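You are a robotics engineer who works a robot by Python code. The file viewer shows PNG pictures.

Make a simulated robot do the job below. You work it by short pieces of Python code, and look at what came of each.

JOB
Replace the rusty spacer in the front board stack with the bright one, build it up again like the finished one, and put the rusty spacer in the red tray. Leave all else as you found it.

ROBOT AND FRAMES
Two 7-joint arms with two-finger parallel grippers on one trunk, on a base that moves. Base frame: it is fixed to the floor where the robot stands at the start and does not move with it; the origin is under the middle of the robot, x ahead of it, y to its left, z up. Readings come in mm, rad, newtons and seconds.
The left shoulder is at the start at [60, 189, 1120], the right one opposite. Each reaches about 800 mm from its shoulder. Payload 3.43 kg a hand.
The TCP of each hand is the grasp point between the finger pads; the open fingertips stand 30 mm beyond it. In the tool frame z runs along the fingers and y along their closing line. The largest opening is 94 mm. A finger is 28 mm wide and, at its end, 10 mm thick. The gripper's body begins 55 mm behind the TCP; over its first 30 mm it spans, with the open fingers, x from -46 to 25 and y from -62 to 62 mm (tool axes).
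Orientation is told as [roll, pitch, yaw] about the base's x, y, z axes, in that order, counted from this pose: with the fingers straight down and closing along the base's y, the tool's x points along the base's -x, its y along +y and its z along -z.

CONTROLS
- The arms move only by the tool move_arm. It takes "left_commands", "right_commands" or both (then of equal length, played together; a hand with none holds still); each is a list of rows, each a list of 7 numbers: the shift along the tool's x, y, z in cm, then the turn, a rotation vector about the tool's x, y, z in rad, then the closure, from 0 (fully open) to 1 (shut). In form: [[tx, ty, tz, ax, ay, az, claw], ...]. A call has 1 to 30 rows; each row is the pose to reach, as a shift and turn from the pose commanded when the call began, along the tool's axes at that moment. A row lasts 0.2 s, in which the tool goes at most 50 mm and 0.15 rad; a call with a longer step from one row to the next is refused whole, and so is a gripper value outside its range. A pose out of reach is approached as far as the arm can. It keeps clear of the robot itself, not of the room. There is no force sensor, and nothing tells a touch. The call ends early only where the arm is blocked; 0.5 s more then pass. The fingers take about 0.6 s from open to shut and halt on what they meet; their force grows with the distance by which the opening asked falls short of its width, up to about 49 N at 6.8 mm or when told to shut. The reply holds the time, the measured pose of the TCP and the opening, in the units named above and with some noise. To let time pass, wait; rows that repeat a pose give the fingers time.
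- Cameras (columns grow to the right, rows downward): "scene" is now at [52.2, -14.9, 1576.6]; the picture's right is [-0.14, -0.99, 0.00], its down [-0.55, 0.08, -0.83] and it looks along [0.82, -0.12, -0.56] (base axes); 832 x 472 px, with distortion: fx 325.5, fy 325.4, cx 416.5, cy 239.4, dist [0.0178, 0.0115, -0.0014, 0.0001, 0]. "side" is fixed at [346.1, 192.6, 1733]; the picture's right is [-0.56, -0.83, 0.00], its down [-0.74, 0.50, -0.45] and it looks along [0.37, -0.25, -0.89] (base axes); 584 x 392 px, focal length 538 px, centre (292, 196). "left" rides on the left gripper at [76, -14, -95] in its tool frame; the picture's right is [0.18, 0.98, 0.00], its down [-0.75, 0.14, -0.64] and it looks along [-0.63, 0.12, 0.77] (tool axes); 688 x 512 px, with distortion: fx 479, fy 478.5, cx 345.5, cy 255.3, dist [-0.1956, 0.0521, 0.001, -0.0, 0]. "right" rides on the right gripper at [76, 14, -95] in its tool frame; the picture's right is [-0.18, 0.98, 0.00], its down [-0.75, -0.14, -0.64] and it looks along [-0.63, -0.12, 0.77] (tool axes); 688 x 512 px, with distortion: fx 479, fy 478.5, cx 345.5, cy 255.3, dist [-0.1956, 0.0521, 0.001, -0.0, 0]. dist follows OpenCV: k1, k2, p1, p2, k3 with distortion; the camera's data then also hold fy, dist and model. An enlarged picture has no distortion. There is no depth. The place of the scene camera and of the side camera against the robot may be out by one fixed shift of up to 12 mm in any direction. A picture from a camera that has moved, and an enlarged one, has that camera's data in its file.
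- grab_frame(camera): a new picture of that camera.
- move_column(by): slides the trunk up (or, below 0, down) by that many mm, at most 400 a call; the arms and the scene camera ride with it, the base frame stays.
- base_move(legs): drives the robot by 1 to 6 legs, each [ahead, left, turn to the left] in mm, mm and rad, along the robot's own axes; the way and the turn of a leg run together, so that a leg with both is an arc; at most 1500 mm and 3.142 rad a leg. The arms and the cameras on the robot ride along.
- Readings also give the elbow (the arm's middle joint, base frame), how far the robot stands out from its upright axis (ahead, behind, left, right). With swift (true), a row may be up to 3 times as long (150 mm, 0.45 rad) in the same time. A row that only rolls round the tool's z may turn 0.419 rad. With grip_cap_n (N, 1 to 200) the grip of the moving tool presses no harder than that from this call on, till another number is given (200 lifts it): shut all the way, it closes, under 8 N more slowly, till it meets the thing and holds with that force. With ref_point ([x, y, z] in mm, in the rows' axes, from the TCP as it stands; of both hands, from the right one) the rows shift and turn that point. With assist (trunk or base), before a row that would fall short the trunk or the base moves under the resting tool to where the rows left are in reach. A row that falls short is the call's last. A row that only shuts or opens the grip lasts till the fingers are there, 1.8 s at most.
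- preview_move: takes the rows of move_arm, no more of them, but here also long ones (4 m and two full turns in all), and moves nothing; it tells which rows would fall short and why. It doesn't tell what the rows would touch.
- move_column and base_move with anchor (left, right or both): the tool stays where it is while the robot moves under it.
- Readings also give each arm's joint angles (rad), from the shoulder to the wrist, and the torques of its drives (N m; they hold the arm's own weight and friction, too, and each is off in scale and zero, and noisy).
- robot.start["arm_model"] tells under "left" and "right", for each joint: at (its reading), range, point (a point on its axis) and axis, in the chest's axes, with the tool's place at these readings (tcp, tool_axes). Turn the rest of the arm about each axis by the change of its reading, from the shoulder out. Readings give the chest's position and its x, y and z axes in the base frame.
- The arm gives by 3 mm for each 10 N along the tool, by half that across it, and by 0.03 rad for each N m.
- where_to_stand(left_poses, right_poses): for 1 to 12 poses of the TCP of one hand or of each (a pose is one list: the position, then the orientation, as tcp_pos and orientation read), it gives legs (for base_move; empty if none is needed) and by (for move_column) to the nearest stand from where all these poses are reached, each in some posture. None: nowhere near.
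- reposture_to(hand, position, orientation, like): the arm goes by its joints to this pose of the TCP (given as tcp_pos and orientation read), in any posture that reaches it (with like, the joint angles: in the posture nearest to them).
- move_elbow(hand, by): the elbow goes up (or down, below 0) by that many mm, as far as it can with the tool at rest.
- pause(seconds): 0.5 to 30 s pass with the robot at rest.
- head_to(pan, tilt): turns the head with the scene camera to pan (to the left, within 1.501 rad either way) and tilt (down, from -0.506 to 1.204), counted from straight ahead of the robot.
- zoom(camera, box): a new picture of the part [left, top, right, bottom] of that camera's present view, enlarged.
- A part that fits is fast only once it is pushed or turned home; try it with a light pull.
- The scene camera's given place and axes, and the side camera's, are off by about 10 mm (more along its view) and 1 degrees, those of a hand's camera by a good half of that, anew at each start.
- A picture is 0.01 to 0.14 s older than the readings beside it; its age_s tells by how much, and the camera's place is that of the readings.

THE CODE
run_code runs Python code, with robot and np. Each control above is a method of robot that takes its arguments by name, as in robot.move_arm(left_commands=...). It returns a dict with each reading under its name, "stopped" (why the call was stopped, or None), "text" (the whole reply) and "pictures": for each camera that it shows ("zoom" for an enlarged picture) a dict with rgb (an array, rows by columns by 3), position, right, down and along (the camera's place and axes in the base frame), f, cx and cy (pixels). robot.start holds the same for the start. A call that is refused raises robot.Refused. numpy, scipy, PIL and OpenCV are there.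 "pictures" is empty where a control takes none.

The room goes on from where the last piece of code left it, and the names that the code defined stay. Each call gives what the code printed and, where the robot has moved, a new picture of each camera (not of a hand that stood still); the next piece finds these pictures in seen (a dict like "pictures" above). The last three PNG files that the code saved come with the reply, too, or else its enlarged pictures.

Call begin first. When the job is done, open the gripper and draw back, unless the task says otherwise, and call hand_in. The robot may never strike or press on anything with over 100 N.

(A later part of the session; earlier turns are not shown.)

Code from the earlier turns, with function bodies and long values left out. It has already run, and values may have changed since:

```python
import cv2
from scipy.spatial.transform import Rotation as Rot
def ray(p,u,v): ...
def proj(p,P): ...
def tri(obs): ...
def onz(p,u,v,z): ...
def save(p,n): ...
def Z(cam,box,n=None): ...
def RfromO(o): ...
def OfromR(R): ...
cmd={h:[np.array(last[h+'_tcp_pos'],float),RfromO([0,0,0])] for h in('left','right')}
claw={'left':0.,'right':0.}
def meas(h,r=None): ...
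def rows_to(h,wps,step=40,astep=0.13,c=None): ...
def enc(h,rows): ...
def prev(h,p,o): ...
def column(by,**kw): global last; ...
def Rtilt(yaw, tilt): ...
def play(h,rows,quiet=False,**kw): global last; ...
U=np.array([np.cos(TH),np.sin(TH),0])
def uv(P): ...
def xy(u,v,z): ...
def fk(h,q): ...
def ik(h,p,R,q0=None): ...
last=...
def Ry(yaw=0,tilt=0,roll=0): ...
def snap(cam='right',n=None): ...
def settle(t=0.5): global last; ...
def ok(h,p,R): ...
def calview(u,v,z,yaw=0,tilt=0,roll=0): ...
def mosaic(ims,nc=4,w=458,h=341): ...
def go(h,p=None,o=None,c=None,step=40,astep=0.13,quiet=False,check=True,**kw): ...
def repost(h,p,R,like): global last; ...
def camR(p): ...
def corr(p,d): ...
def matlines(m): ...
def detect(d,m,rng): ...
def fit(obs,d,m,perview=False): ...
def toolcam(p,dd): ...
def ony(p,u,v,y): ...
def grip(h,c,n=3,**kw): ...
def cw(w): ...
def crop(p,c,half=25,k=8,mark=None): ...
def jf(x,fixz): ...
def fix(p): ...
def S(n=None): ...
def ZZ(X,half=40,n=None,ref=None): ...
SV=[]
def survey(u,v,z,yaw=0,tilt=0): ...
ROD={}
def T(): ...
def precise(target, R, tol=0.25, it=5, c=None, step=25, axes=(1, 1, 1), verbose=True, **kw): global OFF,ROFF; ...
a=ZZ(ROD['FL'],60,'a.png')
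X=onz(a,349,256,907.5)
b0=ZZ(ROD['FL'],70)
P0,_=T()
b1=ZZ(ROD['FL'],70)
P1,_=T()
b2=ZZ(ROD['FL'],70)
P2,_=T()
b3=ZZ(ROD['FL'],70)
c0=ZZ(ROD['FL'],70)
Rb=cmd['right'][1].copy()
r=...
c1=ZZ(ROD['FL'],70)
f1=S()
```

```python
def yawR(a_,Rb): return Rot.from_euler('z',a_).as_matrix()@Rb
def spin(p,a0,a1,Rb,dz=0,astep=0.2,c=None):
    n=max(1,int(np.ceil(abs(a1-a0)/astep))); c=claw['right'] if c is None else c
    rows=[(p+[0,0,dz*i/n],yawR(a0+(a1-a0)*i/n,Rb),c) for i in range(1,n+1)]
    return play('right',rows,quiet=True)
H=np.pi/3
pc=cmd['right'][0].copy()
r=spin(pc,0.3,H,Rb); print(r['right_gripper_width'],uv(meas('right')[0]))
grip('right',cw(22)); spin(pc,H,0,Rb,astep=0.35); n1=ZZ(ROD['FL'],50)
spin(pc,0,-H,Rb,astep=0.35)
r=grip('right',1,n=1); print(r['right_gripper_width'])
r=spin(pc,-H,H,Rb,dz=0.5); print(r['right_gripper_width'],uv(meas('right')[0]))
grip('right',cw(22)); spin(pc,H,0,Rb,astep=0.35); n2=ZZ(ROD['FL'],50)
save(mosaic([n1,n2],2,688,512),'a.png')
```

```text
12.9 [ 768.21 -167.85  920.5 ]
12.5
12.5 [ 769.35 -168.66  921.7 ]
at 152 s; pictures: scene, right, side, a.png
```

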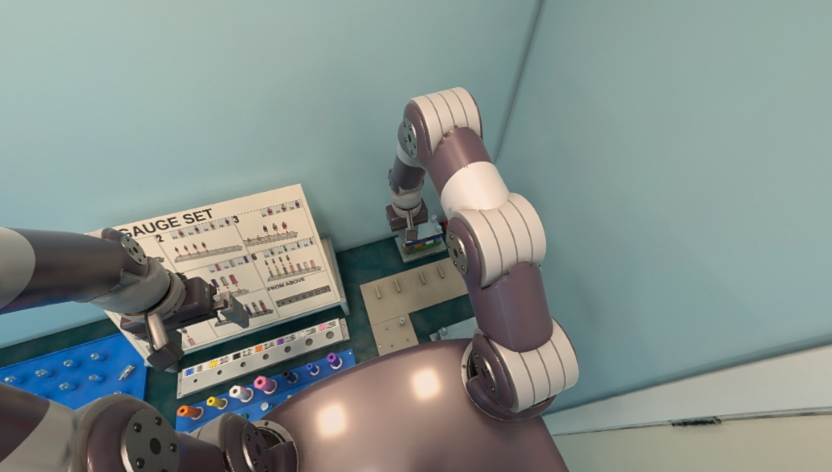

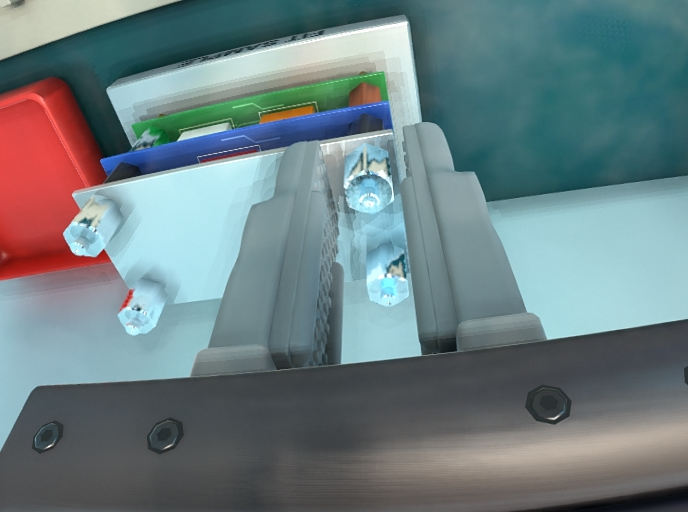

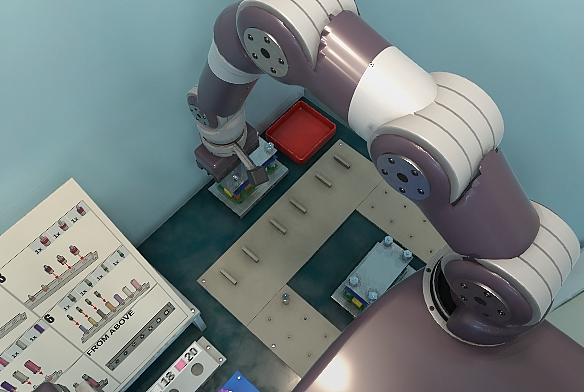

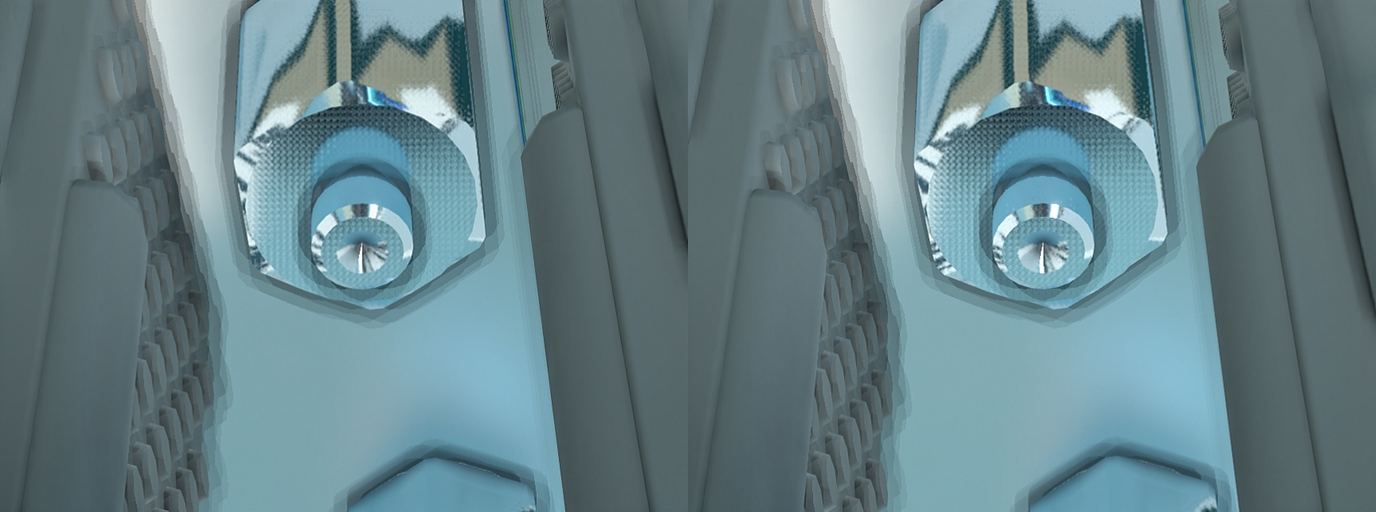

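```python
r=grip('right',1,n=2,grip_cap_n=20); print(r['right_gripper_width'])
ims=[S()]; zs=[Z('right',[270,120,470,269])]
for i in range(3):
    r=go('right',cmd['right'][0]+[0,0,2],quiet=True); settle(); p=S(); ims.append(p); zs.append(Z('right',[270,120,470,269])); print(uv(cmd['right'][0]),uv(p['T'][0]),uv(meas('right')[0]),last['right_joint torques'],last['right_gripper_width'])
save(mosaic(zs,2,688,512),'a.png')
```

```text
12.6
[ 768.85 -167.84  923.69] [ 769.84 -168.6   923.04] [ 768.65 -167.34  922.2 ] [0.02, -14.77, -8.96, -3.49, -0.1, 0.44, 0.11] 12.6
[ 768.85 -167.84  925.69] [ 767.58 -168.58  921.33] [ 767.97 -167.58  922.3 ] [0.15, -17.16, -11.12, -4.82, 0.02, 0.3, 0.05] 12.6
[ 768.85 -167.84  927.69] [ 769.47 -168.83  923.37] [ 769.13 -168.29  924.3 ] [-1.11, -18.91, -12.23, -5.65, 0.15, 0.04, 0.05] 12.6
at 156 s; pictures: scene, right, side, a.png
```

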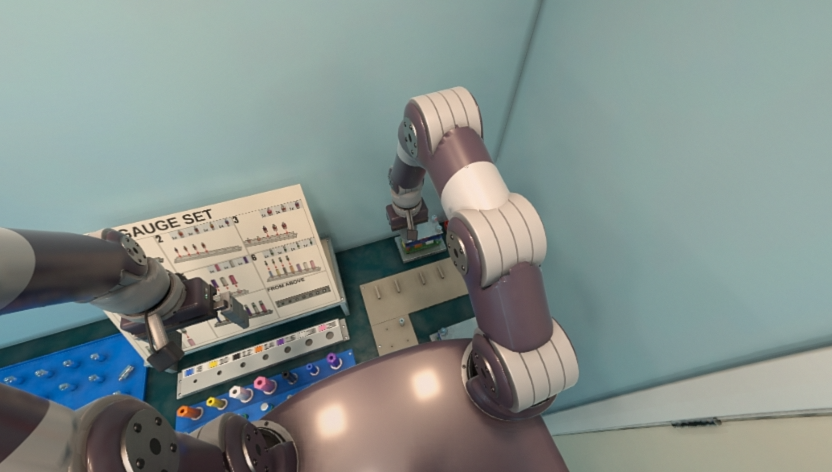

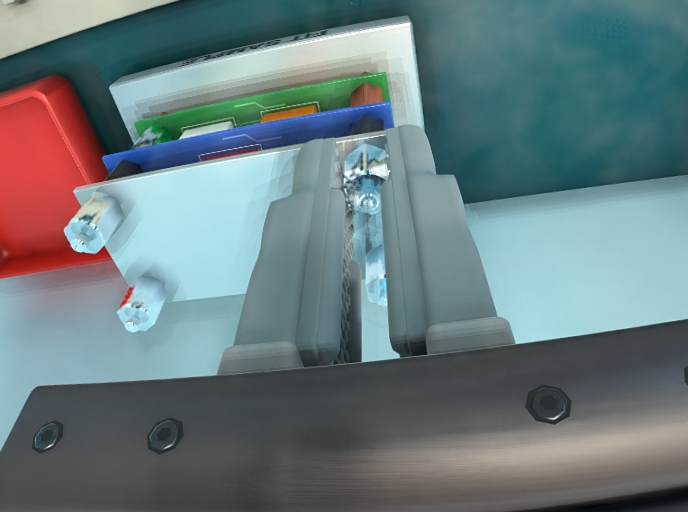

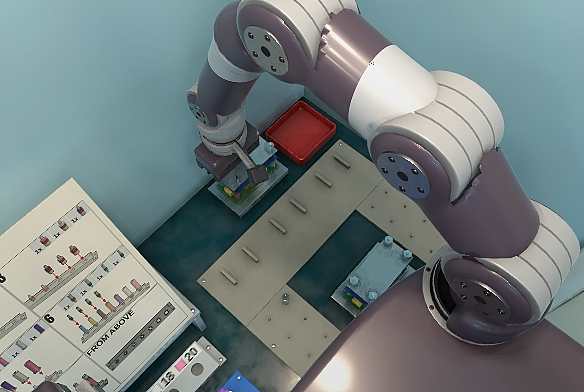

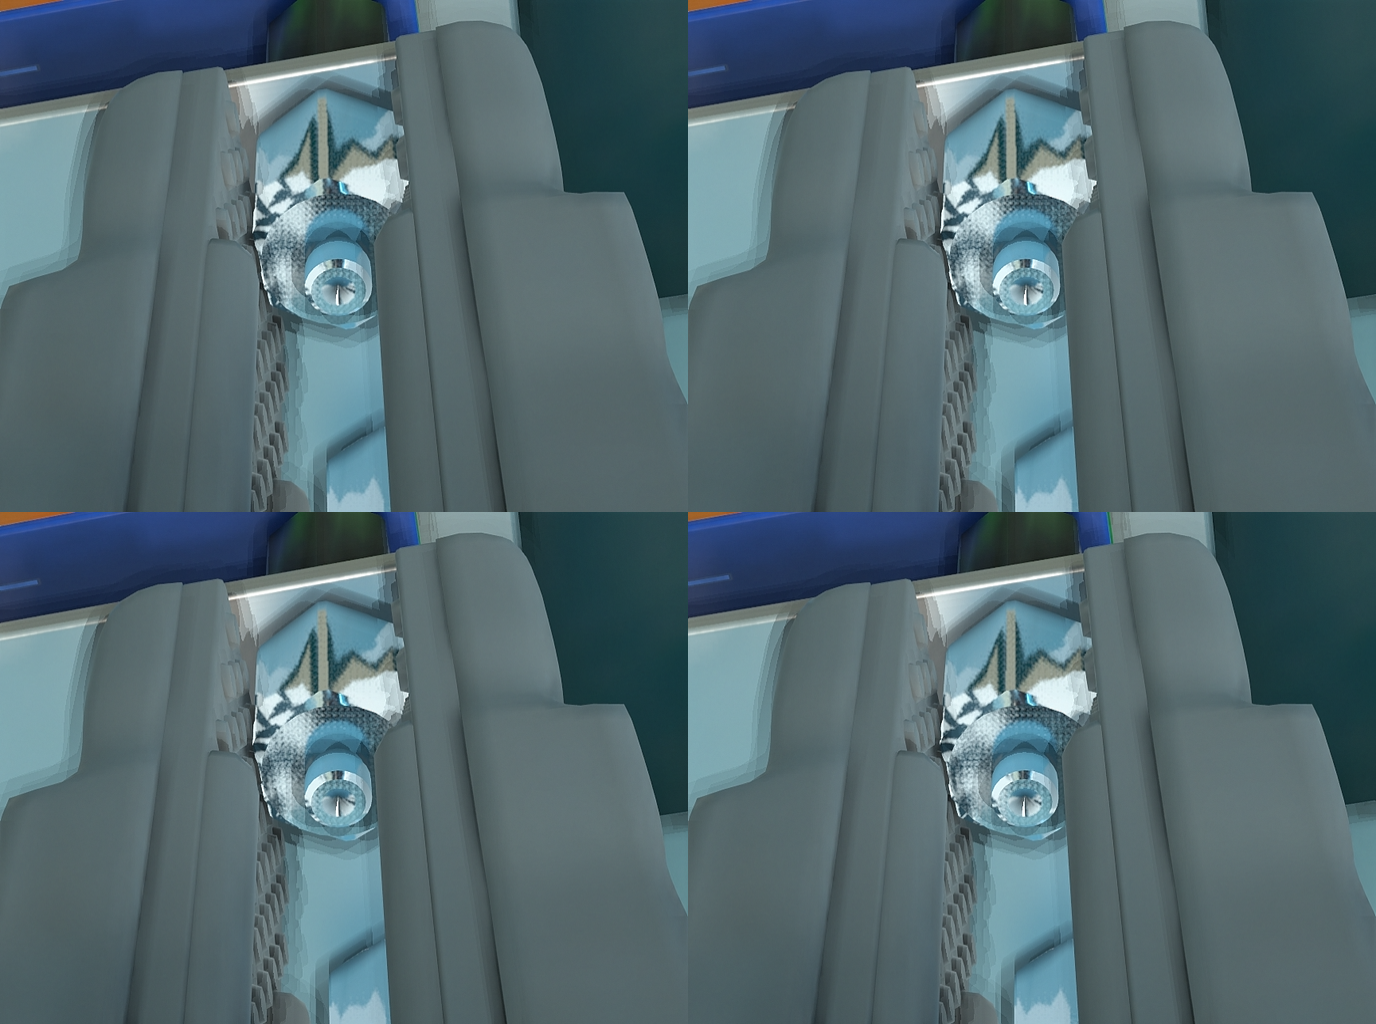

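```python
go('right',pc,Rb,step=2,quiet=True); settle()
grip('right',cw(22),grip_cap_n=10)
def nutshot(k): return ZZ(ROD[k],43)
NS=[nutshot('FL')]
def stroke(pc,Rb,a0,a1,dz=0,wopen=22,astep=0.2):
    cur=Rot.from_matrix(cmd['right'][1]@Rb.T).as_rotvec()[2]
    if abs(cur-a0)>1e-3: spin(pc,cur,a0,Rb,astep=0.35)
    w0=grip('right',1,n=1)['right_gripper_width']
    r=spin(pc,a0,a1,Rb,dz=dz,astep=astep); w1=r['right_gripper_width']; print('stroke w',w0,w1,uv(meas('right')[0]),r['right_joint torques'])
    return w0,w1
for i in range(3):
    stroke(pc,Rb,-H,H,0.3); grip('right',cw(22)); spin(pc,H,0,Rb,astep=0.35); NS.append(nutshot('FL'))
save(mosaic(NS,2,688,512),'a.png')
```

```text
stroke w 12.8 12.8 [ 769.09 -167.25  921.8 ] [0.87, -13.74, -8.45, -3.42, -0.16, 0.64, 0.1]
stroke w 12.7 12.9 [ 768.   -166.66  923.5 ] [1.25, -14.06, -8.04, -3.01, -0.3, 0.37, 0.04]
stroke w 12.6 12.6 [ 768.8  -167.17  921.7 ] [1.18, -13.94, -8.54, -3.29, -0.29, 0.38, 0.06]
at 179 s; pictures: scene, right, side, a.png
```

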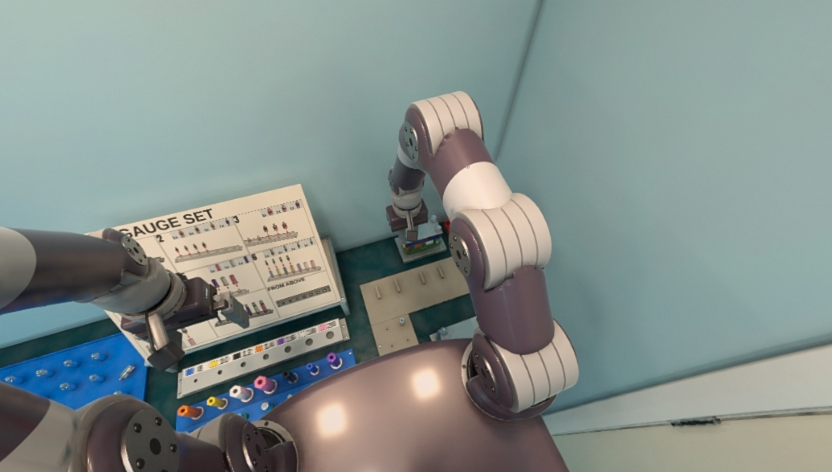

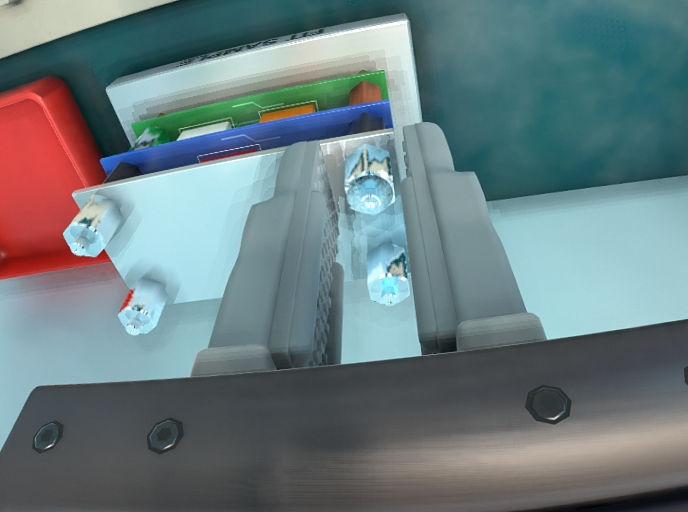

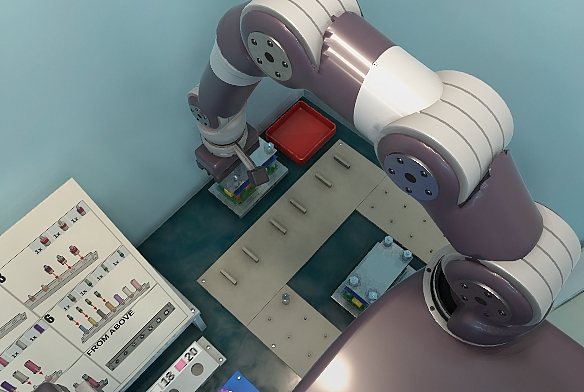

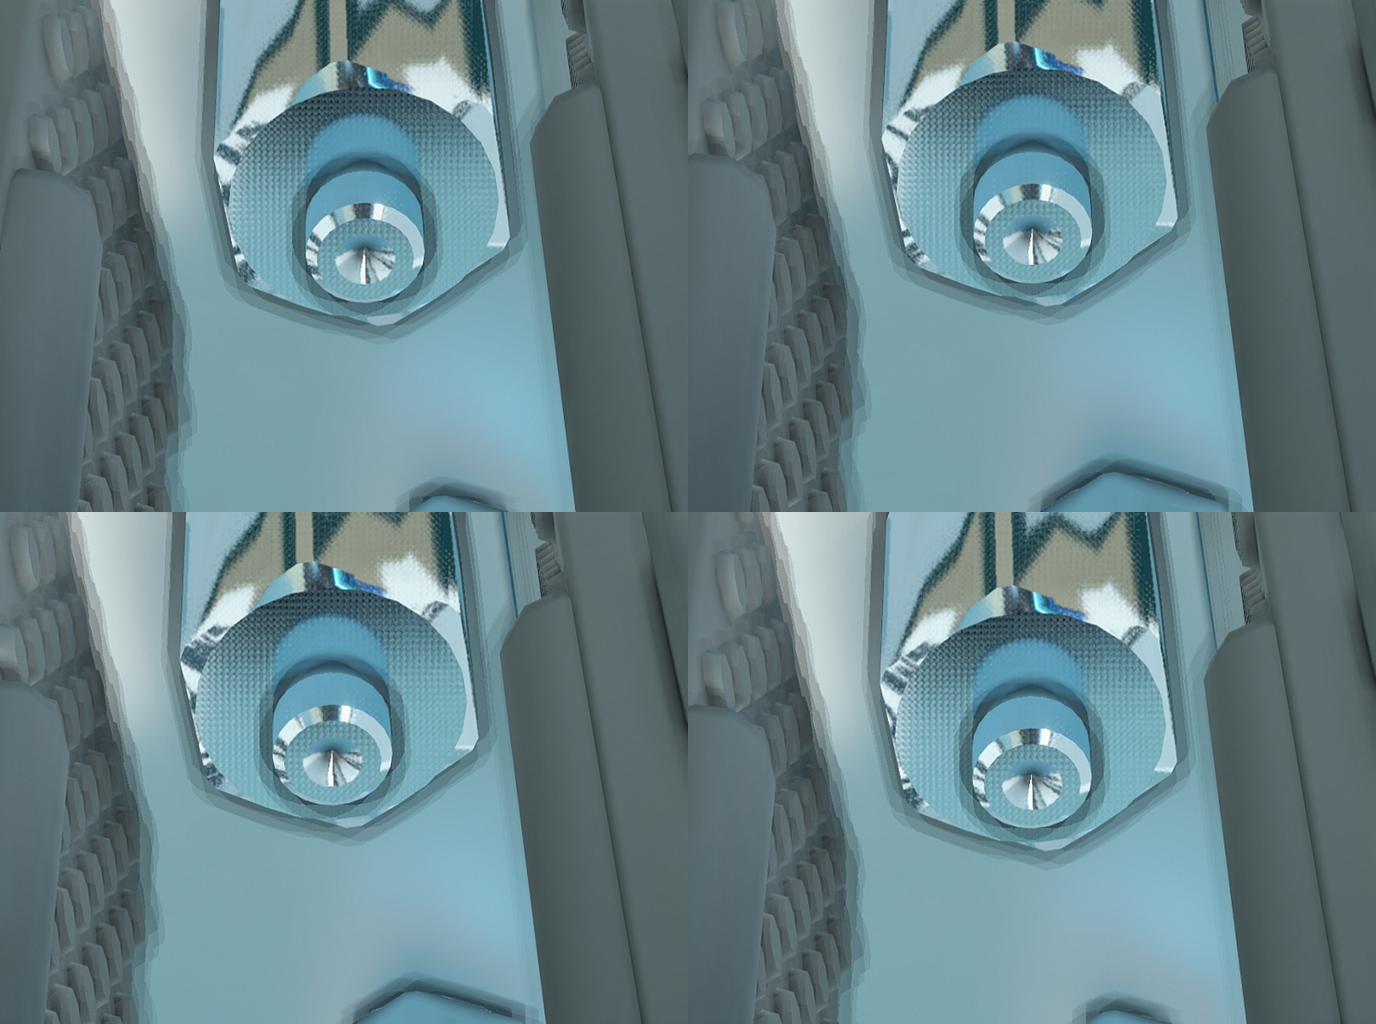

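```python
go('right',cmd['right'][0]+[0,0,45],quiet=True)
go('right',xy(730,-190,975),Ry(0,0.2),c=0,quiet=True)
go('right',xy(715,-200,905),Ry(0,0.62),quiet=True); settle()
print(last['right_joint angles'])
L0=S(); print(uv(L0['position']))
la=ZZ(ROD['FL']-[0,0,12],45); lb=ZZ(ROD['FR']-[0,0,12],45)
save(mosaic([la['rgb'][::-1,::-1],lb['rgb'][::-1,::-1]],2,688,512),'a.png')
```

```text
[0.061, 0.565, 0.792, 1.92, -0.051, -0.759, -0.01]
[ 605.75 -191.11  939.01]
at 182 s; pictures: scene, right, side, a.png
```

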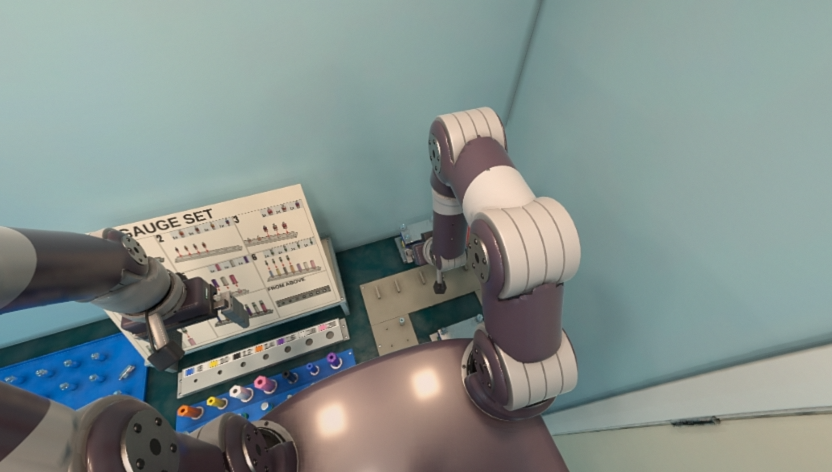

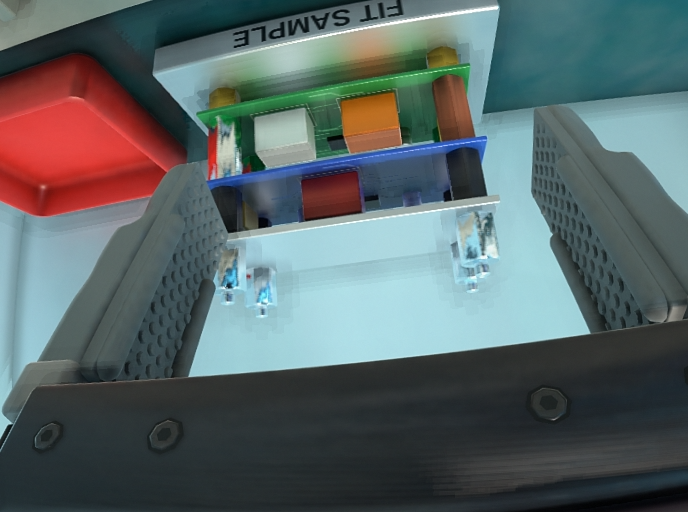

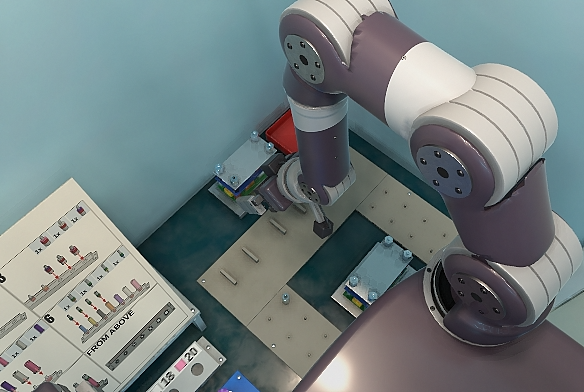

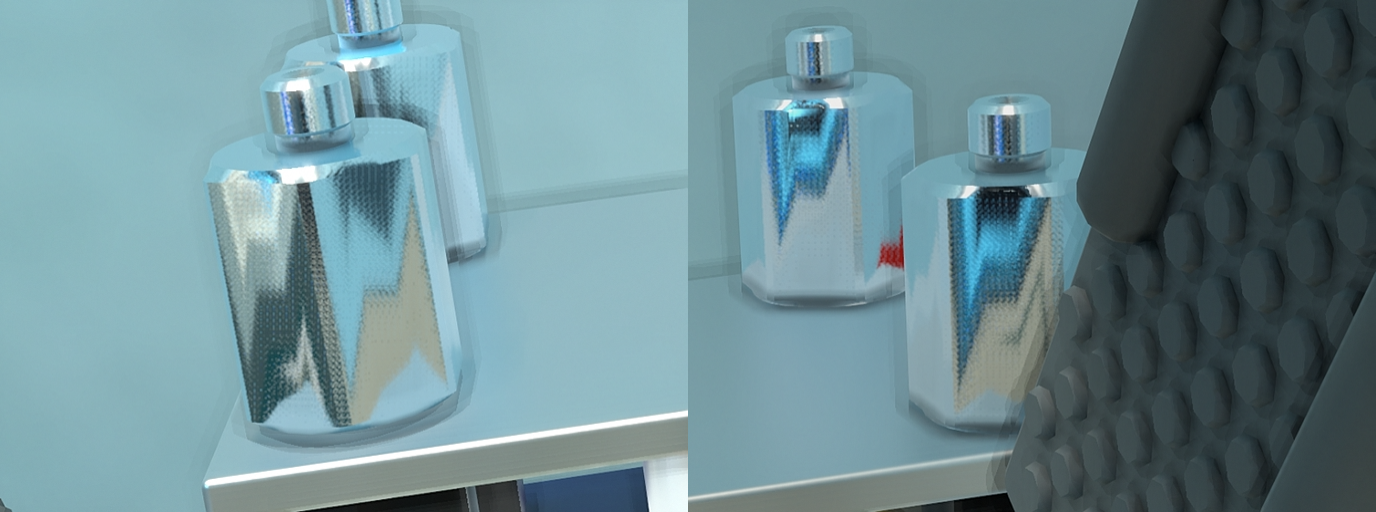

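```python
def onu(p,a,b,u):
    o,dd=ray(p,a,b); return o+dd*(u-o@U)/(dd@U)
zl=Z('right',[400,30,560,230]); zl=fix(zl); save(zl['rgb'],'a.png')
ref=SV[0]['ref']
for n,a,b in [('base FL top',(498,8),(497,33)),('base FR top',(155,78),(245,73)),('green FL',(469,66),(480,71)),('green FR',(197,114),(269,106)),('blue FL',(486,139),(494,93)),('blue FR',(208,183),(259,130)),('cover FL',(498,201),(508,113)),]:
    X,e=tri([(L0,*a),(ref,*b)]); print(n,uv(X),e)
sc=snap('scene'); c=proj(sc,meas('left')[0]+[0,0,80])[0]; g=Z('scene',[c[0]-90,c[1]-60,c[0]+90,c[1]+60],'b.png')
```

```text
base FL top [ 745.27 -147.02  815.87] [0.45 0.45]
base FR top [ 743.3  -278.97  819.44] [0.88 0.88]
green FL [ 759.77 -159.56  829.36] [0.48 0.48]
green FR [ 760.86 -269.04  828.11] [0.94 0.94]
blue FL [ 759.67 -159.78  860.97] [0.69 0.69]
blue FR [ 760.84 -266.34  860.13] [3.25 3.25]
cover FL [ 759.45 -159.9   884.63] [0.4 0.4]
at 182 s; pictures: a.png, b.png
```

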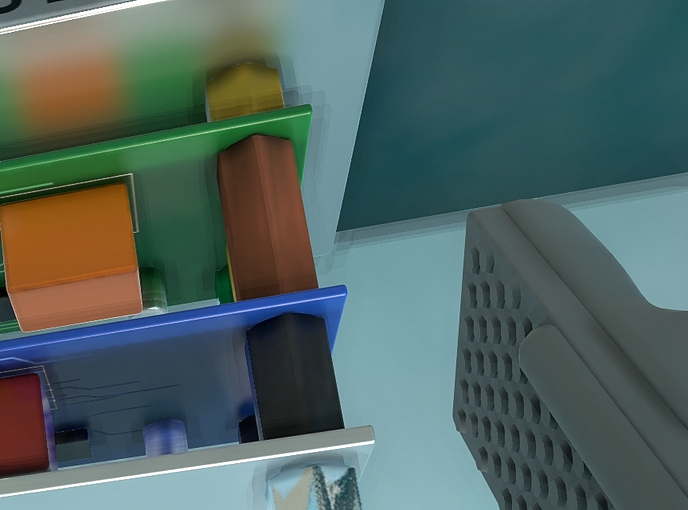

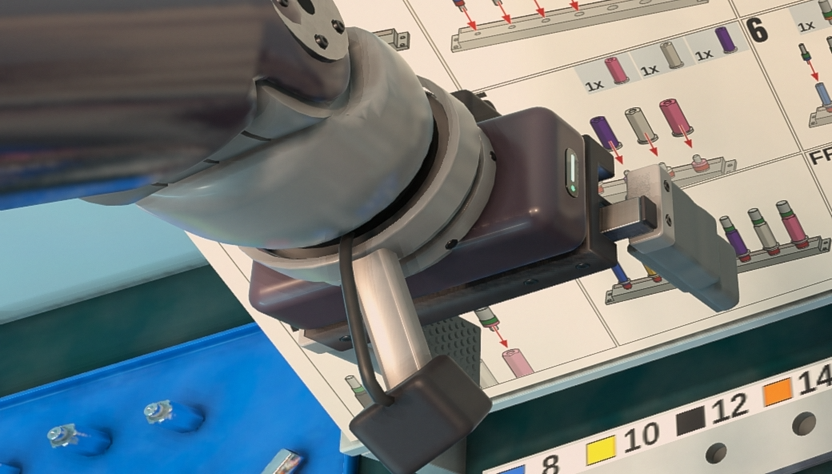

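```python
go('right',xy(720,-200,985),Ry(0,0.1),quiet=True); go('right',xy(720,-200,990),Ry(),quiet=True); print(last['right_joint angles'])
cmd['left']=[meas('left')[0],Ry()]
go('left',xy(570,220,1120),Ry(2.6),quiet=True); settle()
sc=snap('scene'); c=proj(sc,meas('left')[0]+[0,0,70])[0]; g=Z('scene',[c[0]-90,c[1]-60,c[0]+90,c[1]+60],'a.png')
P,R=meas('left'); im=g['rgb'].copy()
for z in(-55,-85):
    pts=proj(g,[P+R@np.array([a,b,z]) for a,b in[(25,50),(25,-50),(-25,-50),(-25,50)]]); cv2.polylines(im,[pts.astype(np.int32)],True,(255,255,0),1)
    pts=proj(g,[P+R@np.array([a,b,z]) for a,b in[(-25,15),(-25,-15),(-46,-15),(-46,15)]]); cv2.polylines(im,[pts.astype(np.int32)],True,(0,255,0),1)
save(im,'b.png')
```

```text
[0.038, 0.73, -0.042, 2.063, -0.014, 0.391, -0.023]
at 191 s; pictures: scene, right, left, side, a.png, b.png
```

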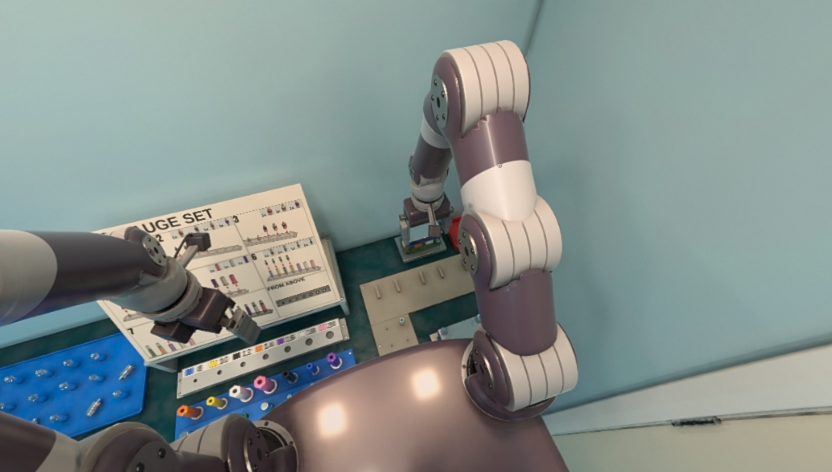

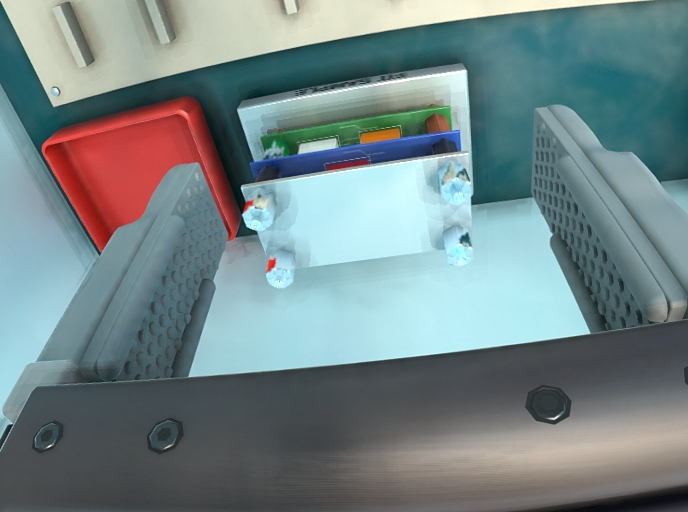

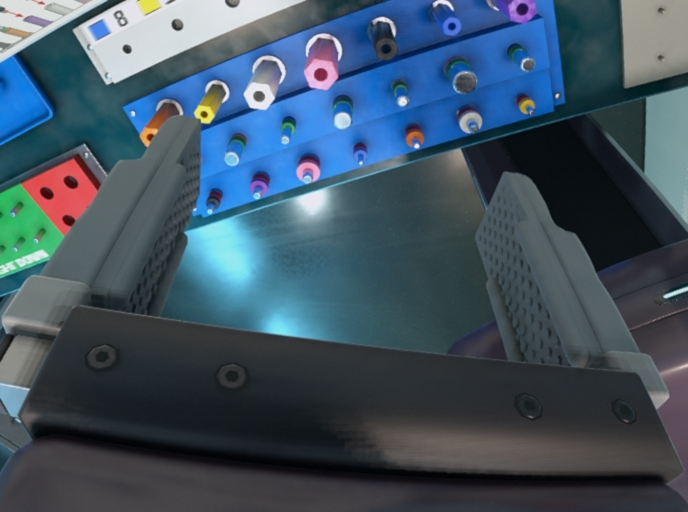

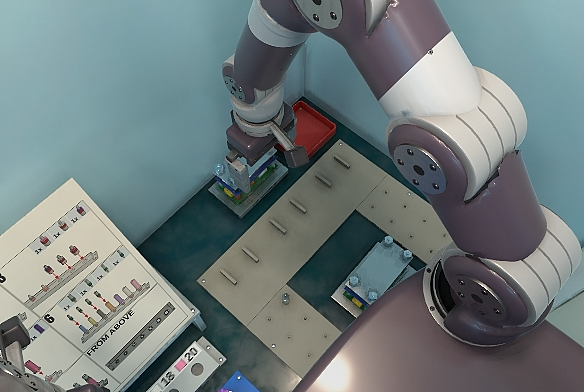

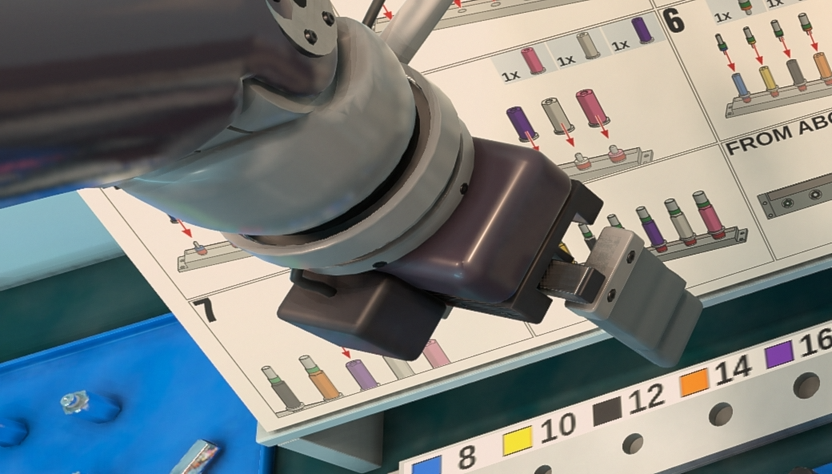

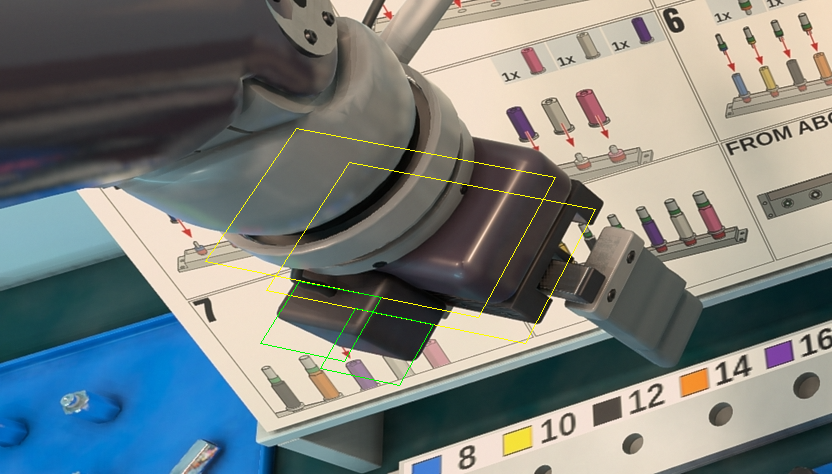

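```python
go('left',xy(560,240,1120),Ry(0),quiet=True)
def TT(n=1):
    p=S(); P,Q=p['T']; P2,Q2=meas('right'); return (P+P2)/2,Q
def mv(u,v,z,R,step=25,c=None,**kw):
    go('right',xy(u,v,z),R,step=step,c=c,quiet=True,**kw); P,Q=TT(); print('at',uv(P),'err',uv(P)-[u,v,z],'rot',Rot.from_matrix(Q@R.T).as_rotvec()*1e3,'w',last['right_gripper_width']); return P
go('right',xy(740,-214,975),Ry(np.pi/2),c=cw(72),quiet=True)
mv(787,-214,950,Ry(np.pi/2))
```

```text
at [ 786.99 -216.2   950.56] err [-0.01 -2.2   0.56] rot [-1.59  2.38  1.11] w 73.0
at 201 s; pictures: scene, right, left, side
```

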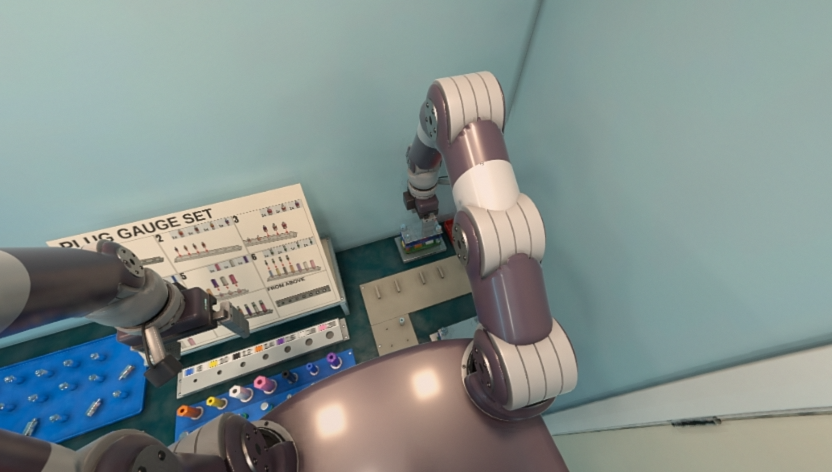

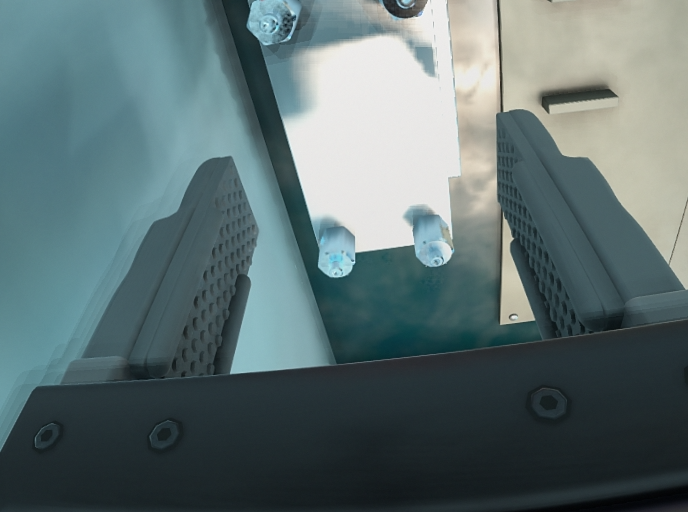

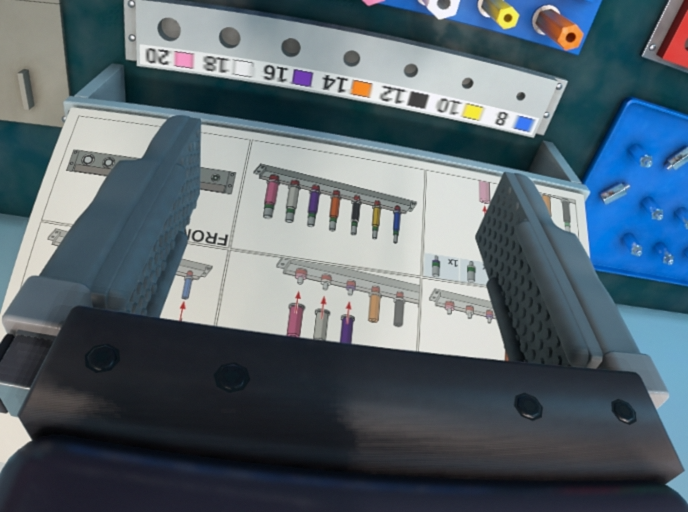

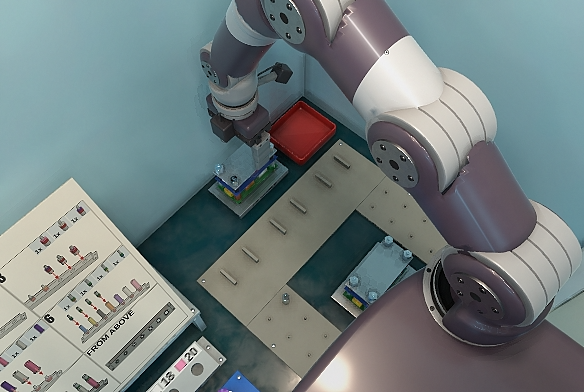

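```python
p=S(); print(uv(onz(p,339,269,907.5)),uv(onz(p,437,261,909)),uv(onz(p,270,25,907.5)))
R90=Ry(np.pi/2)
mv(787.3,-212.5,906,R90,step=15)
q0=S('a.png'); print(last['right_joint torques'])
r=grip('right',1,n=2,grip_cap_n=40); print('w',r['right_gripper_width'],r['right_joint torques'])
for dz in (3,3,3):
    go('right',cmd['right'][0]+[0,0,dz],quiet=True); settle(); print(uv(cmd['right'][0]),uv(TT()[0]),last['right_joint torques'],last['right_gripper_width'])
```

```text
[ 805.03 -170.7   907.5 ] [ 768.67 -169.59  909.  ] [ 806.29 -260.35  907.5 ]
at [ 788.26 -213.08  906.59] err [ 0.96 -0.58  0.59] rot [-0.86  5.16  1.51] w 72.9
[-0.42, -15.02, -9.07, -4.22, 0.09, 0.03, 0.08]
w 54.8 [-0.35, -14.45, -7.92, -2.94, -0.18, 0.67, 0.32]
[ 787.3 -212.5  909. ] [ 788.45 -214.02  906.88] [-1.25, -16.38, -9.13, -3.26, 0.0, 0.76, 0.21] 54.8
[ 787.3 -212.5  912. ] [ 786.51 -214.52  906.41] [-0.62, -20.92, -12.5, -5.52, 0.18, 0.45, 0.15] 54.8
[ 787.3 -212.5  915. ] [ 787.25 -214.36  909.86] [-0.68, -22.14, -13.93, -6.56, 0.09, 0.02, 0.06] 54.8
at 206 s; pictures: scene, right, side, a.png
```

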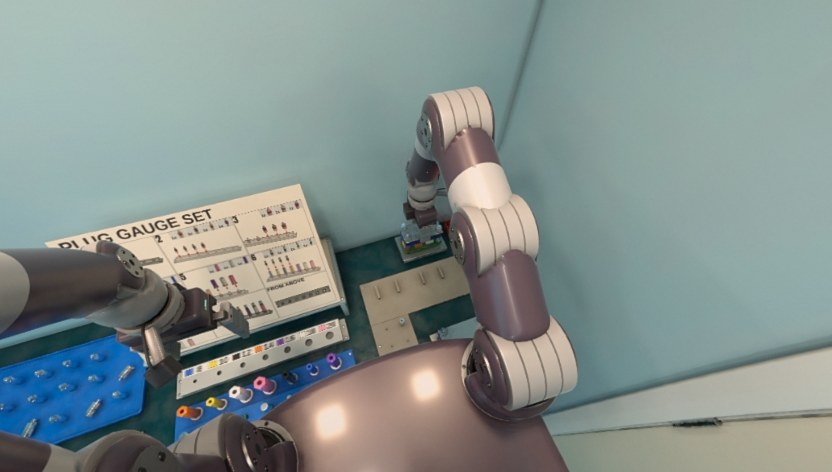

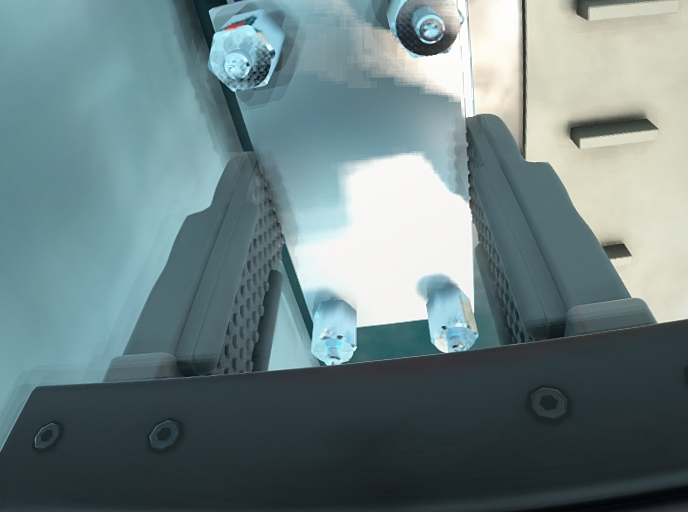

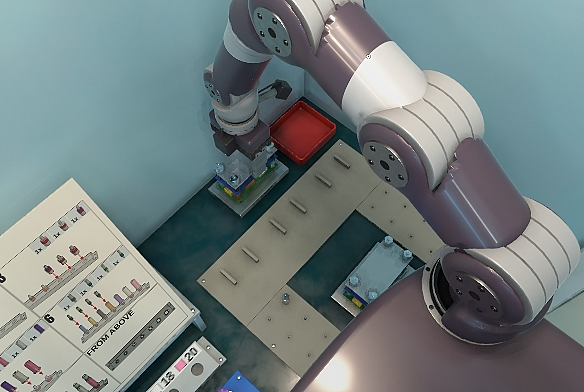

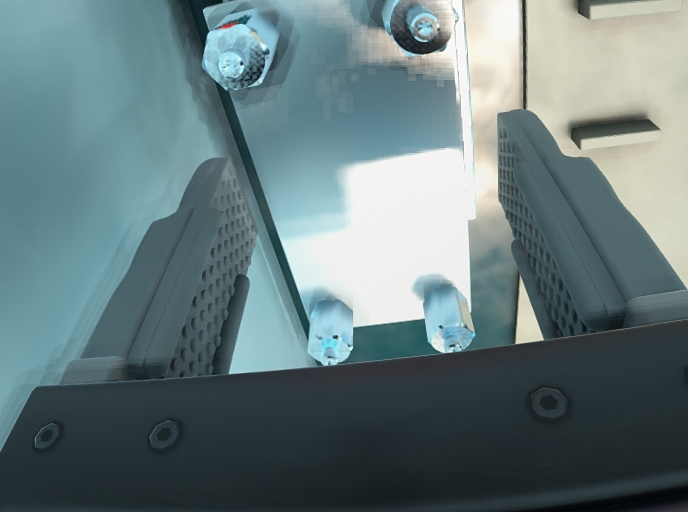

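```python
go('right',cmd['right'][0]+[0,0,1],quiet=True)
go('right',cmd['right'][0]-18*U,step=3,quiet=True); settle(); print(uv(TT()[0]),last['right_joint torques'])
go('right',cmd['right'][0]+[0,0,-10],step=2,quiet=True); settle(); print(uv(TT()[0]),last['right_joint torques'])
grip('right',cw(72))
go('right',cmd['right'][0]+[0,0,55],step=20,quiet=True)
go('right',xy(725,-215,975),Ry(),c=cw(80),quiet=True); settle()
RODS={k:(uv(v)[0]-18,uv(v)[1]) for k,v in ROD.items()}
ROD0={k:v.copy() for k,v in ROD.items()}
SV=[]; survey(727,-215,975)
save(mosaic([SV[0][k] for k in RODS],2,688,512),'a.png')
```

```text
[ 768.61 -213.18  916.1 ] [-0.55, -21.52, -13.53, -5.96, 0.08, 0.04, 0.06]
[ 769.2  -213.01  906.37] [-1.23, -20.83, -12.52, -5.48, 0.17, -0.03, 0.14]
at 219 s; pictures: scene, right, side, a.png
```

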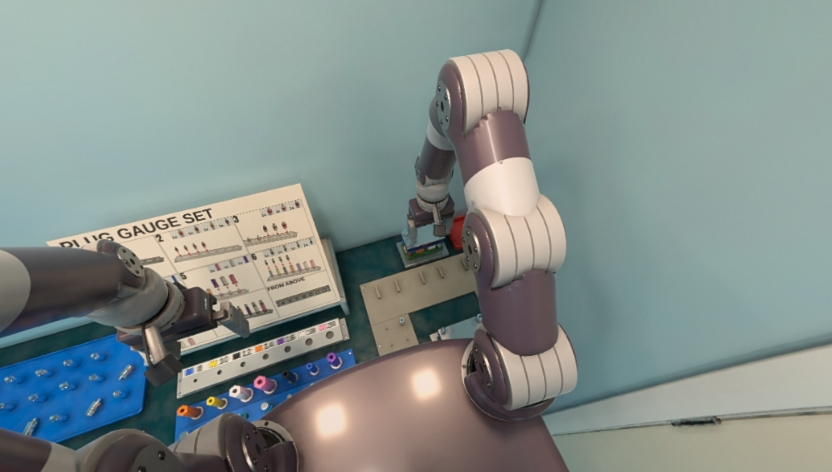

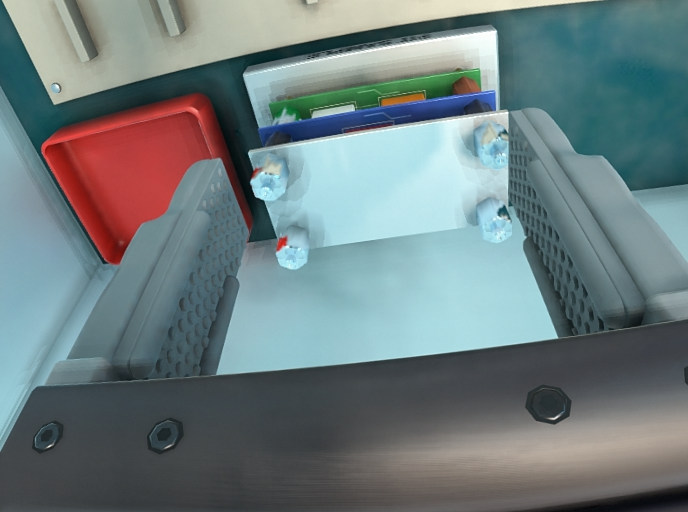

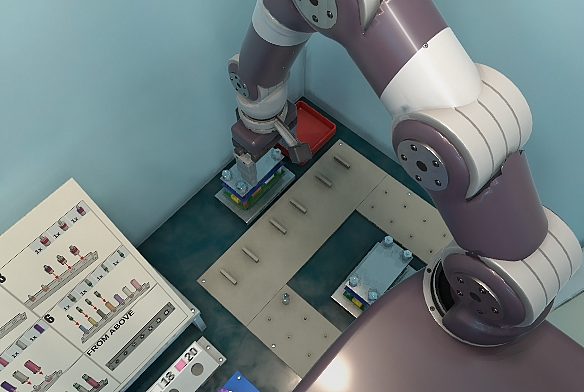

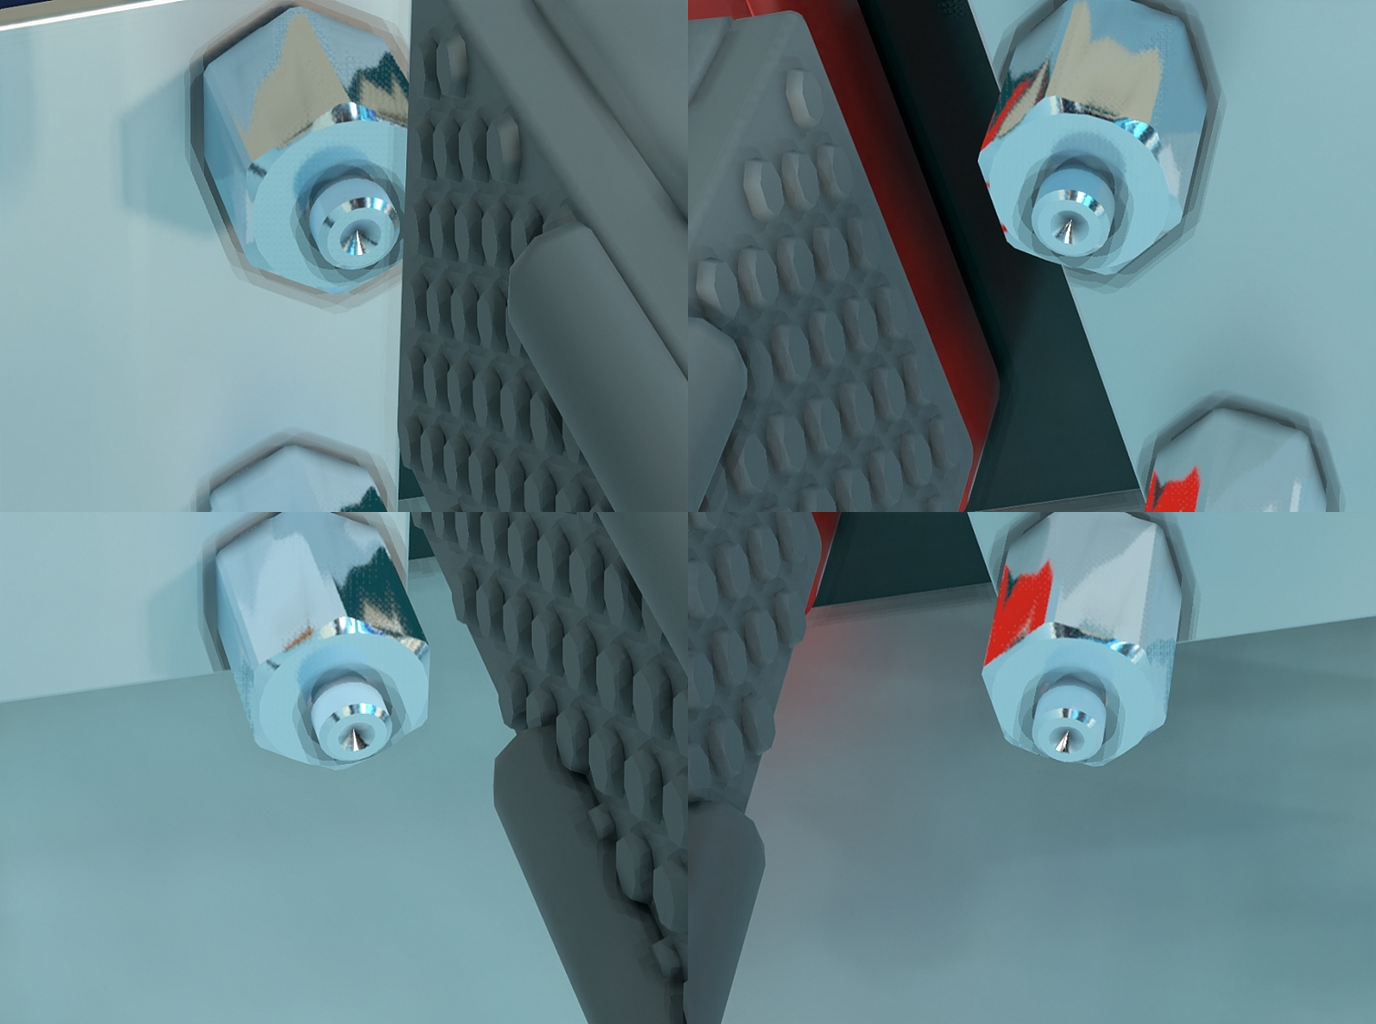

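```python
for k,a in {'FL':(360,236,909),'FR':(383,229,907.5),'BL':(356,225,907.5),'BR':(379,226,907.5)}.items():
    ROD[k]=onz(SV[0][k],*a); print(k,uv(ROD[k]))
Rb=Ry()
def above(k,z,w=24,du=0,dv=0):
    u,v,_=uv(ROD[k]); return mv(u+du,v+dv,z,Rb,c=cw(w),step=20)
above('FL',955); above('FL',922)
BOX=[285,125,455,251]
def Zt(): return fix(Z('right',BOX))
NS=[Zt()]; pc=cmd['right'][0].copy()
robot.move_arm  # noqa
grip('right',cw(22),grip_cap_n=10)
for i in range(3):
    stroke(pc,Rb,-H,2*H if False else H,0.3); grip('right',cw(22)); spin(pc,H,0,Rb,astep=0.35); NS.append(Zt())
save(mosaic(NS,2,688,512),'a.png')
```

```text
FL [ 749.48 -166.58  909.  ]
FR [ 750.16 -257.86  907.5 ]
BL [ 787.64 -166.45  907.5 ]
BR [ 787.63 -257.78  907.5 ]
at [ 749.66 -166.11  954.73] err [ 0.18  0.47 -0.27] rot [-2.58  0.68  1.86] w 23.7
at [ 749.02 -166.98  920.93] err [-0.47 -0.4  -1.07] rot [-0.91  0.81  2.37] w 23.7
stroke w 13.0 13.0 [ 749.8  -168.37  923.3 ] [-1.33, -14.11, -8.6, -3.95, 0.26, 0.09, 0.1]
stroke w 12.9 12.7 [ 748.35 -167.18  922.5 ] [-1.24, -14.26, -8.99, -4.13, 0.1, -0.13, 0.04]
stroke w 12.7 12.7 [ 748.99 -166.72  923.1 ] [-1.18, -13.94, -8.88, -3.88, 0.04, -0.01, 0.13]
at 244 s; pictures: scene, right, side, a.png
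```

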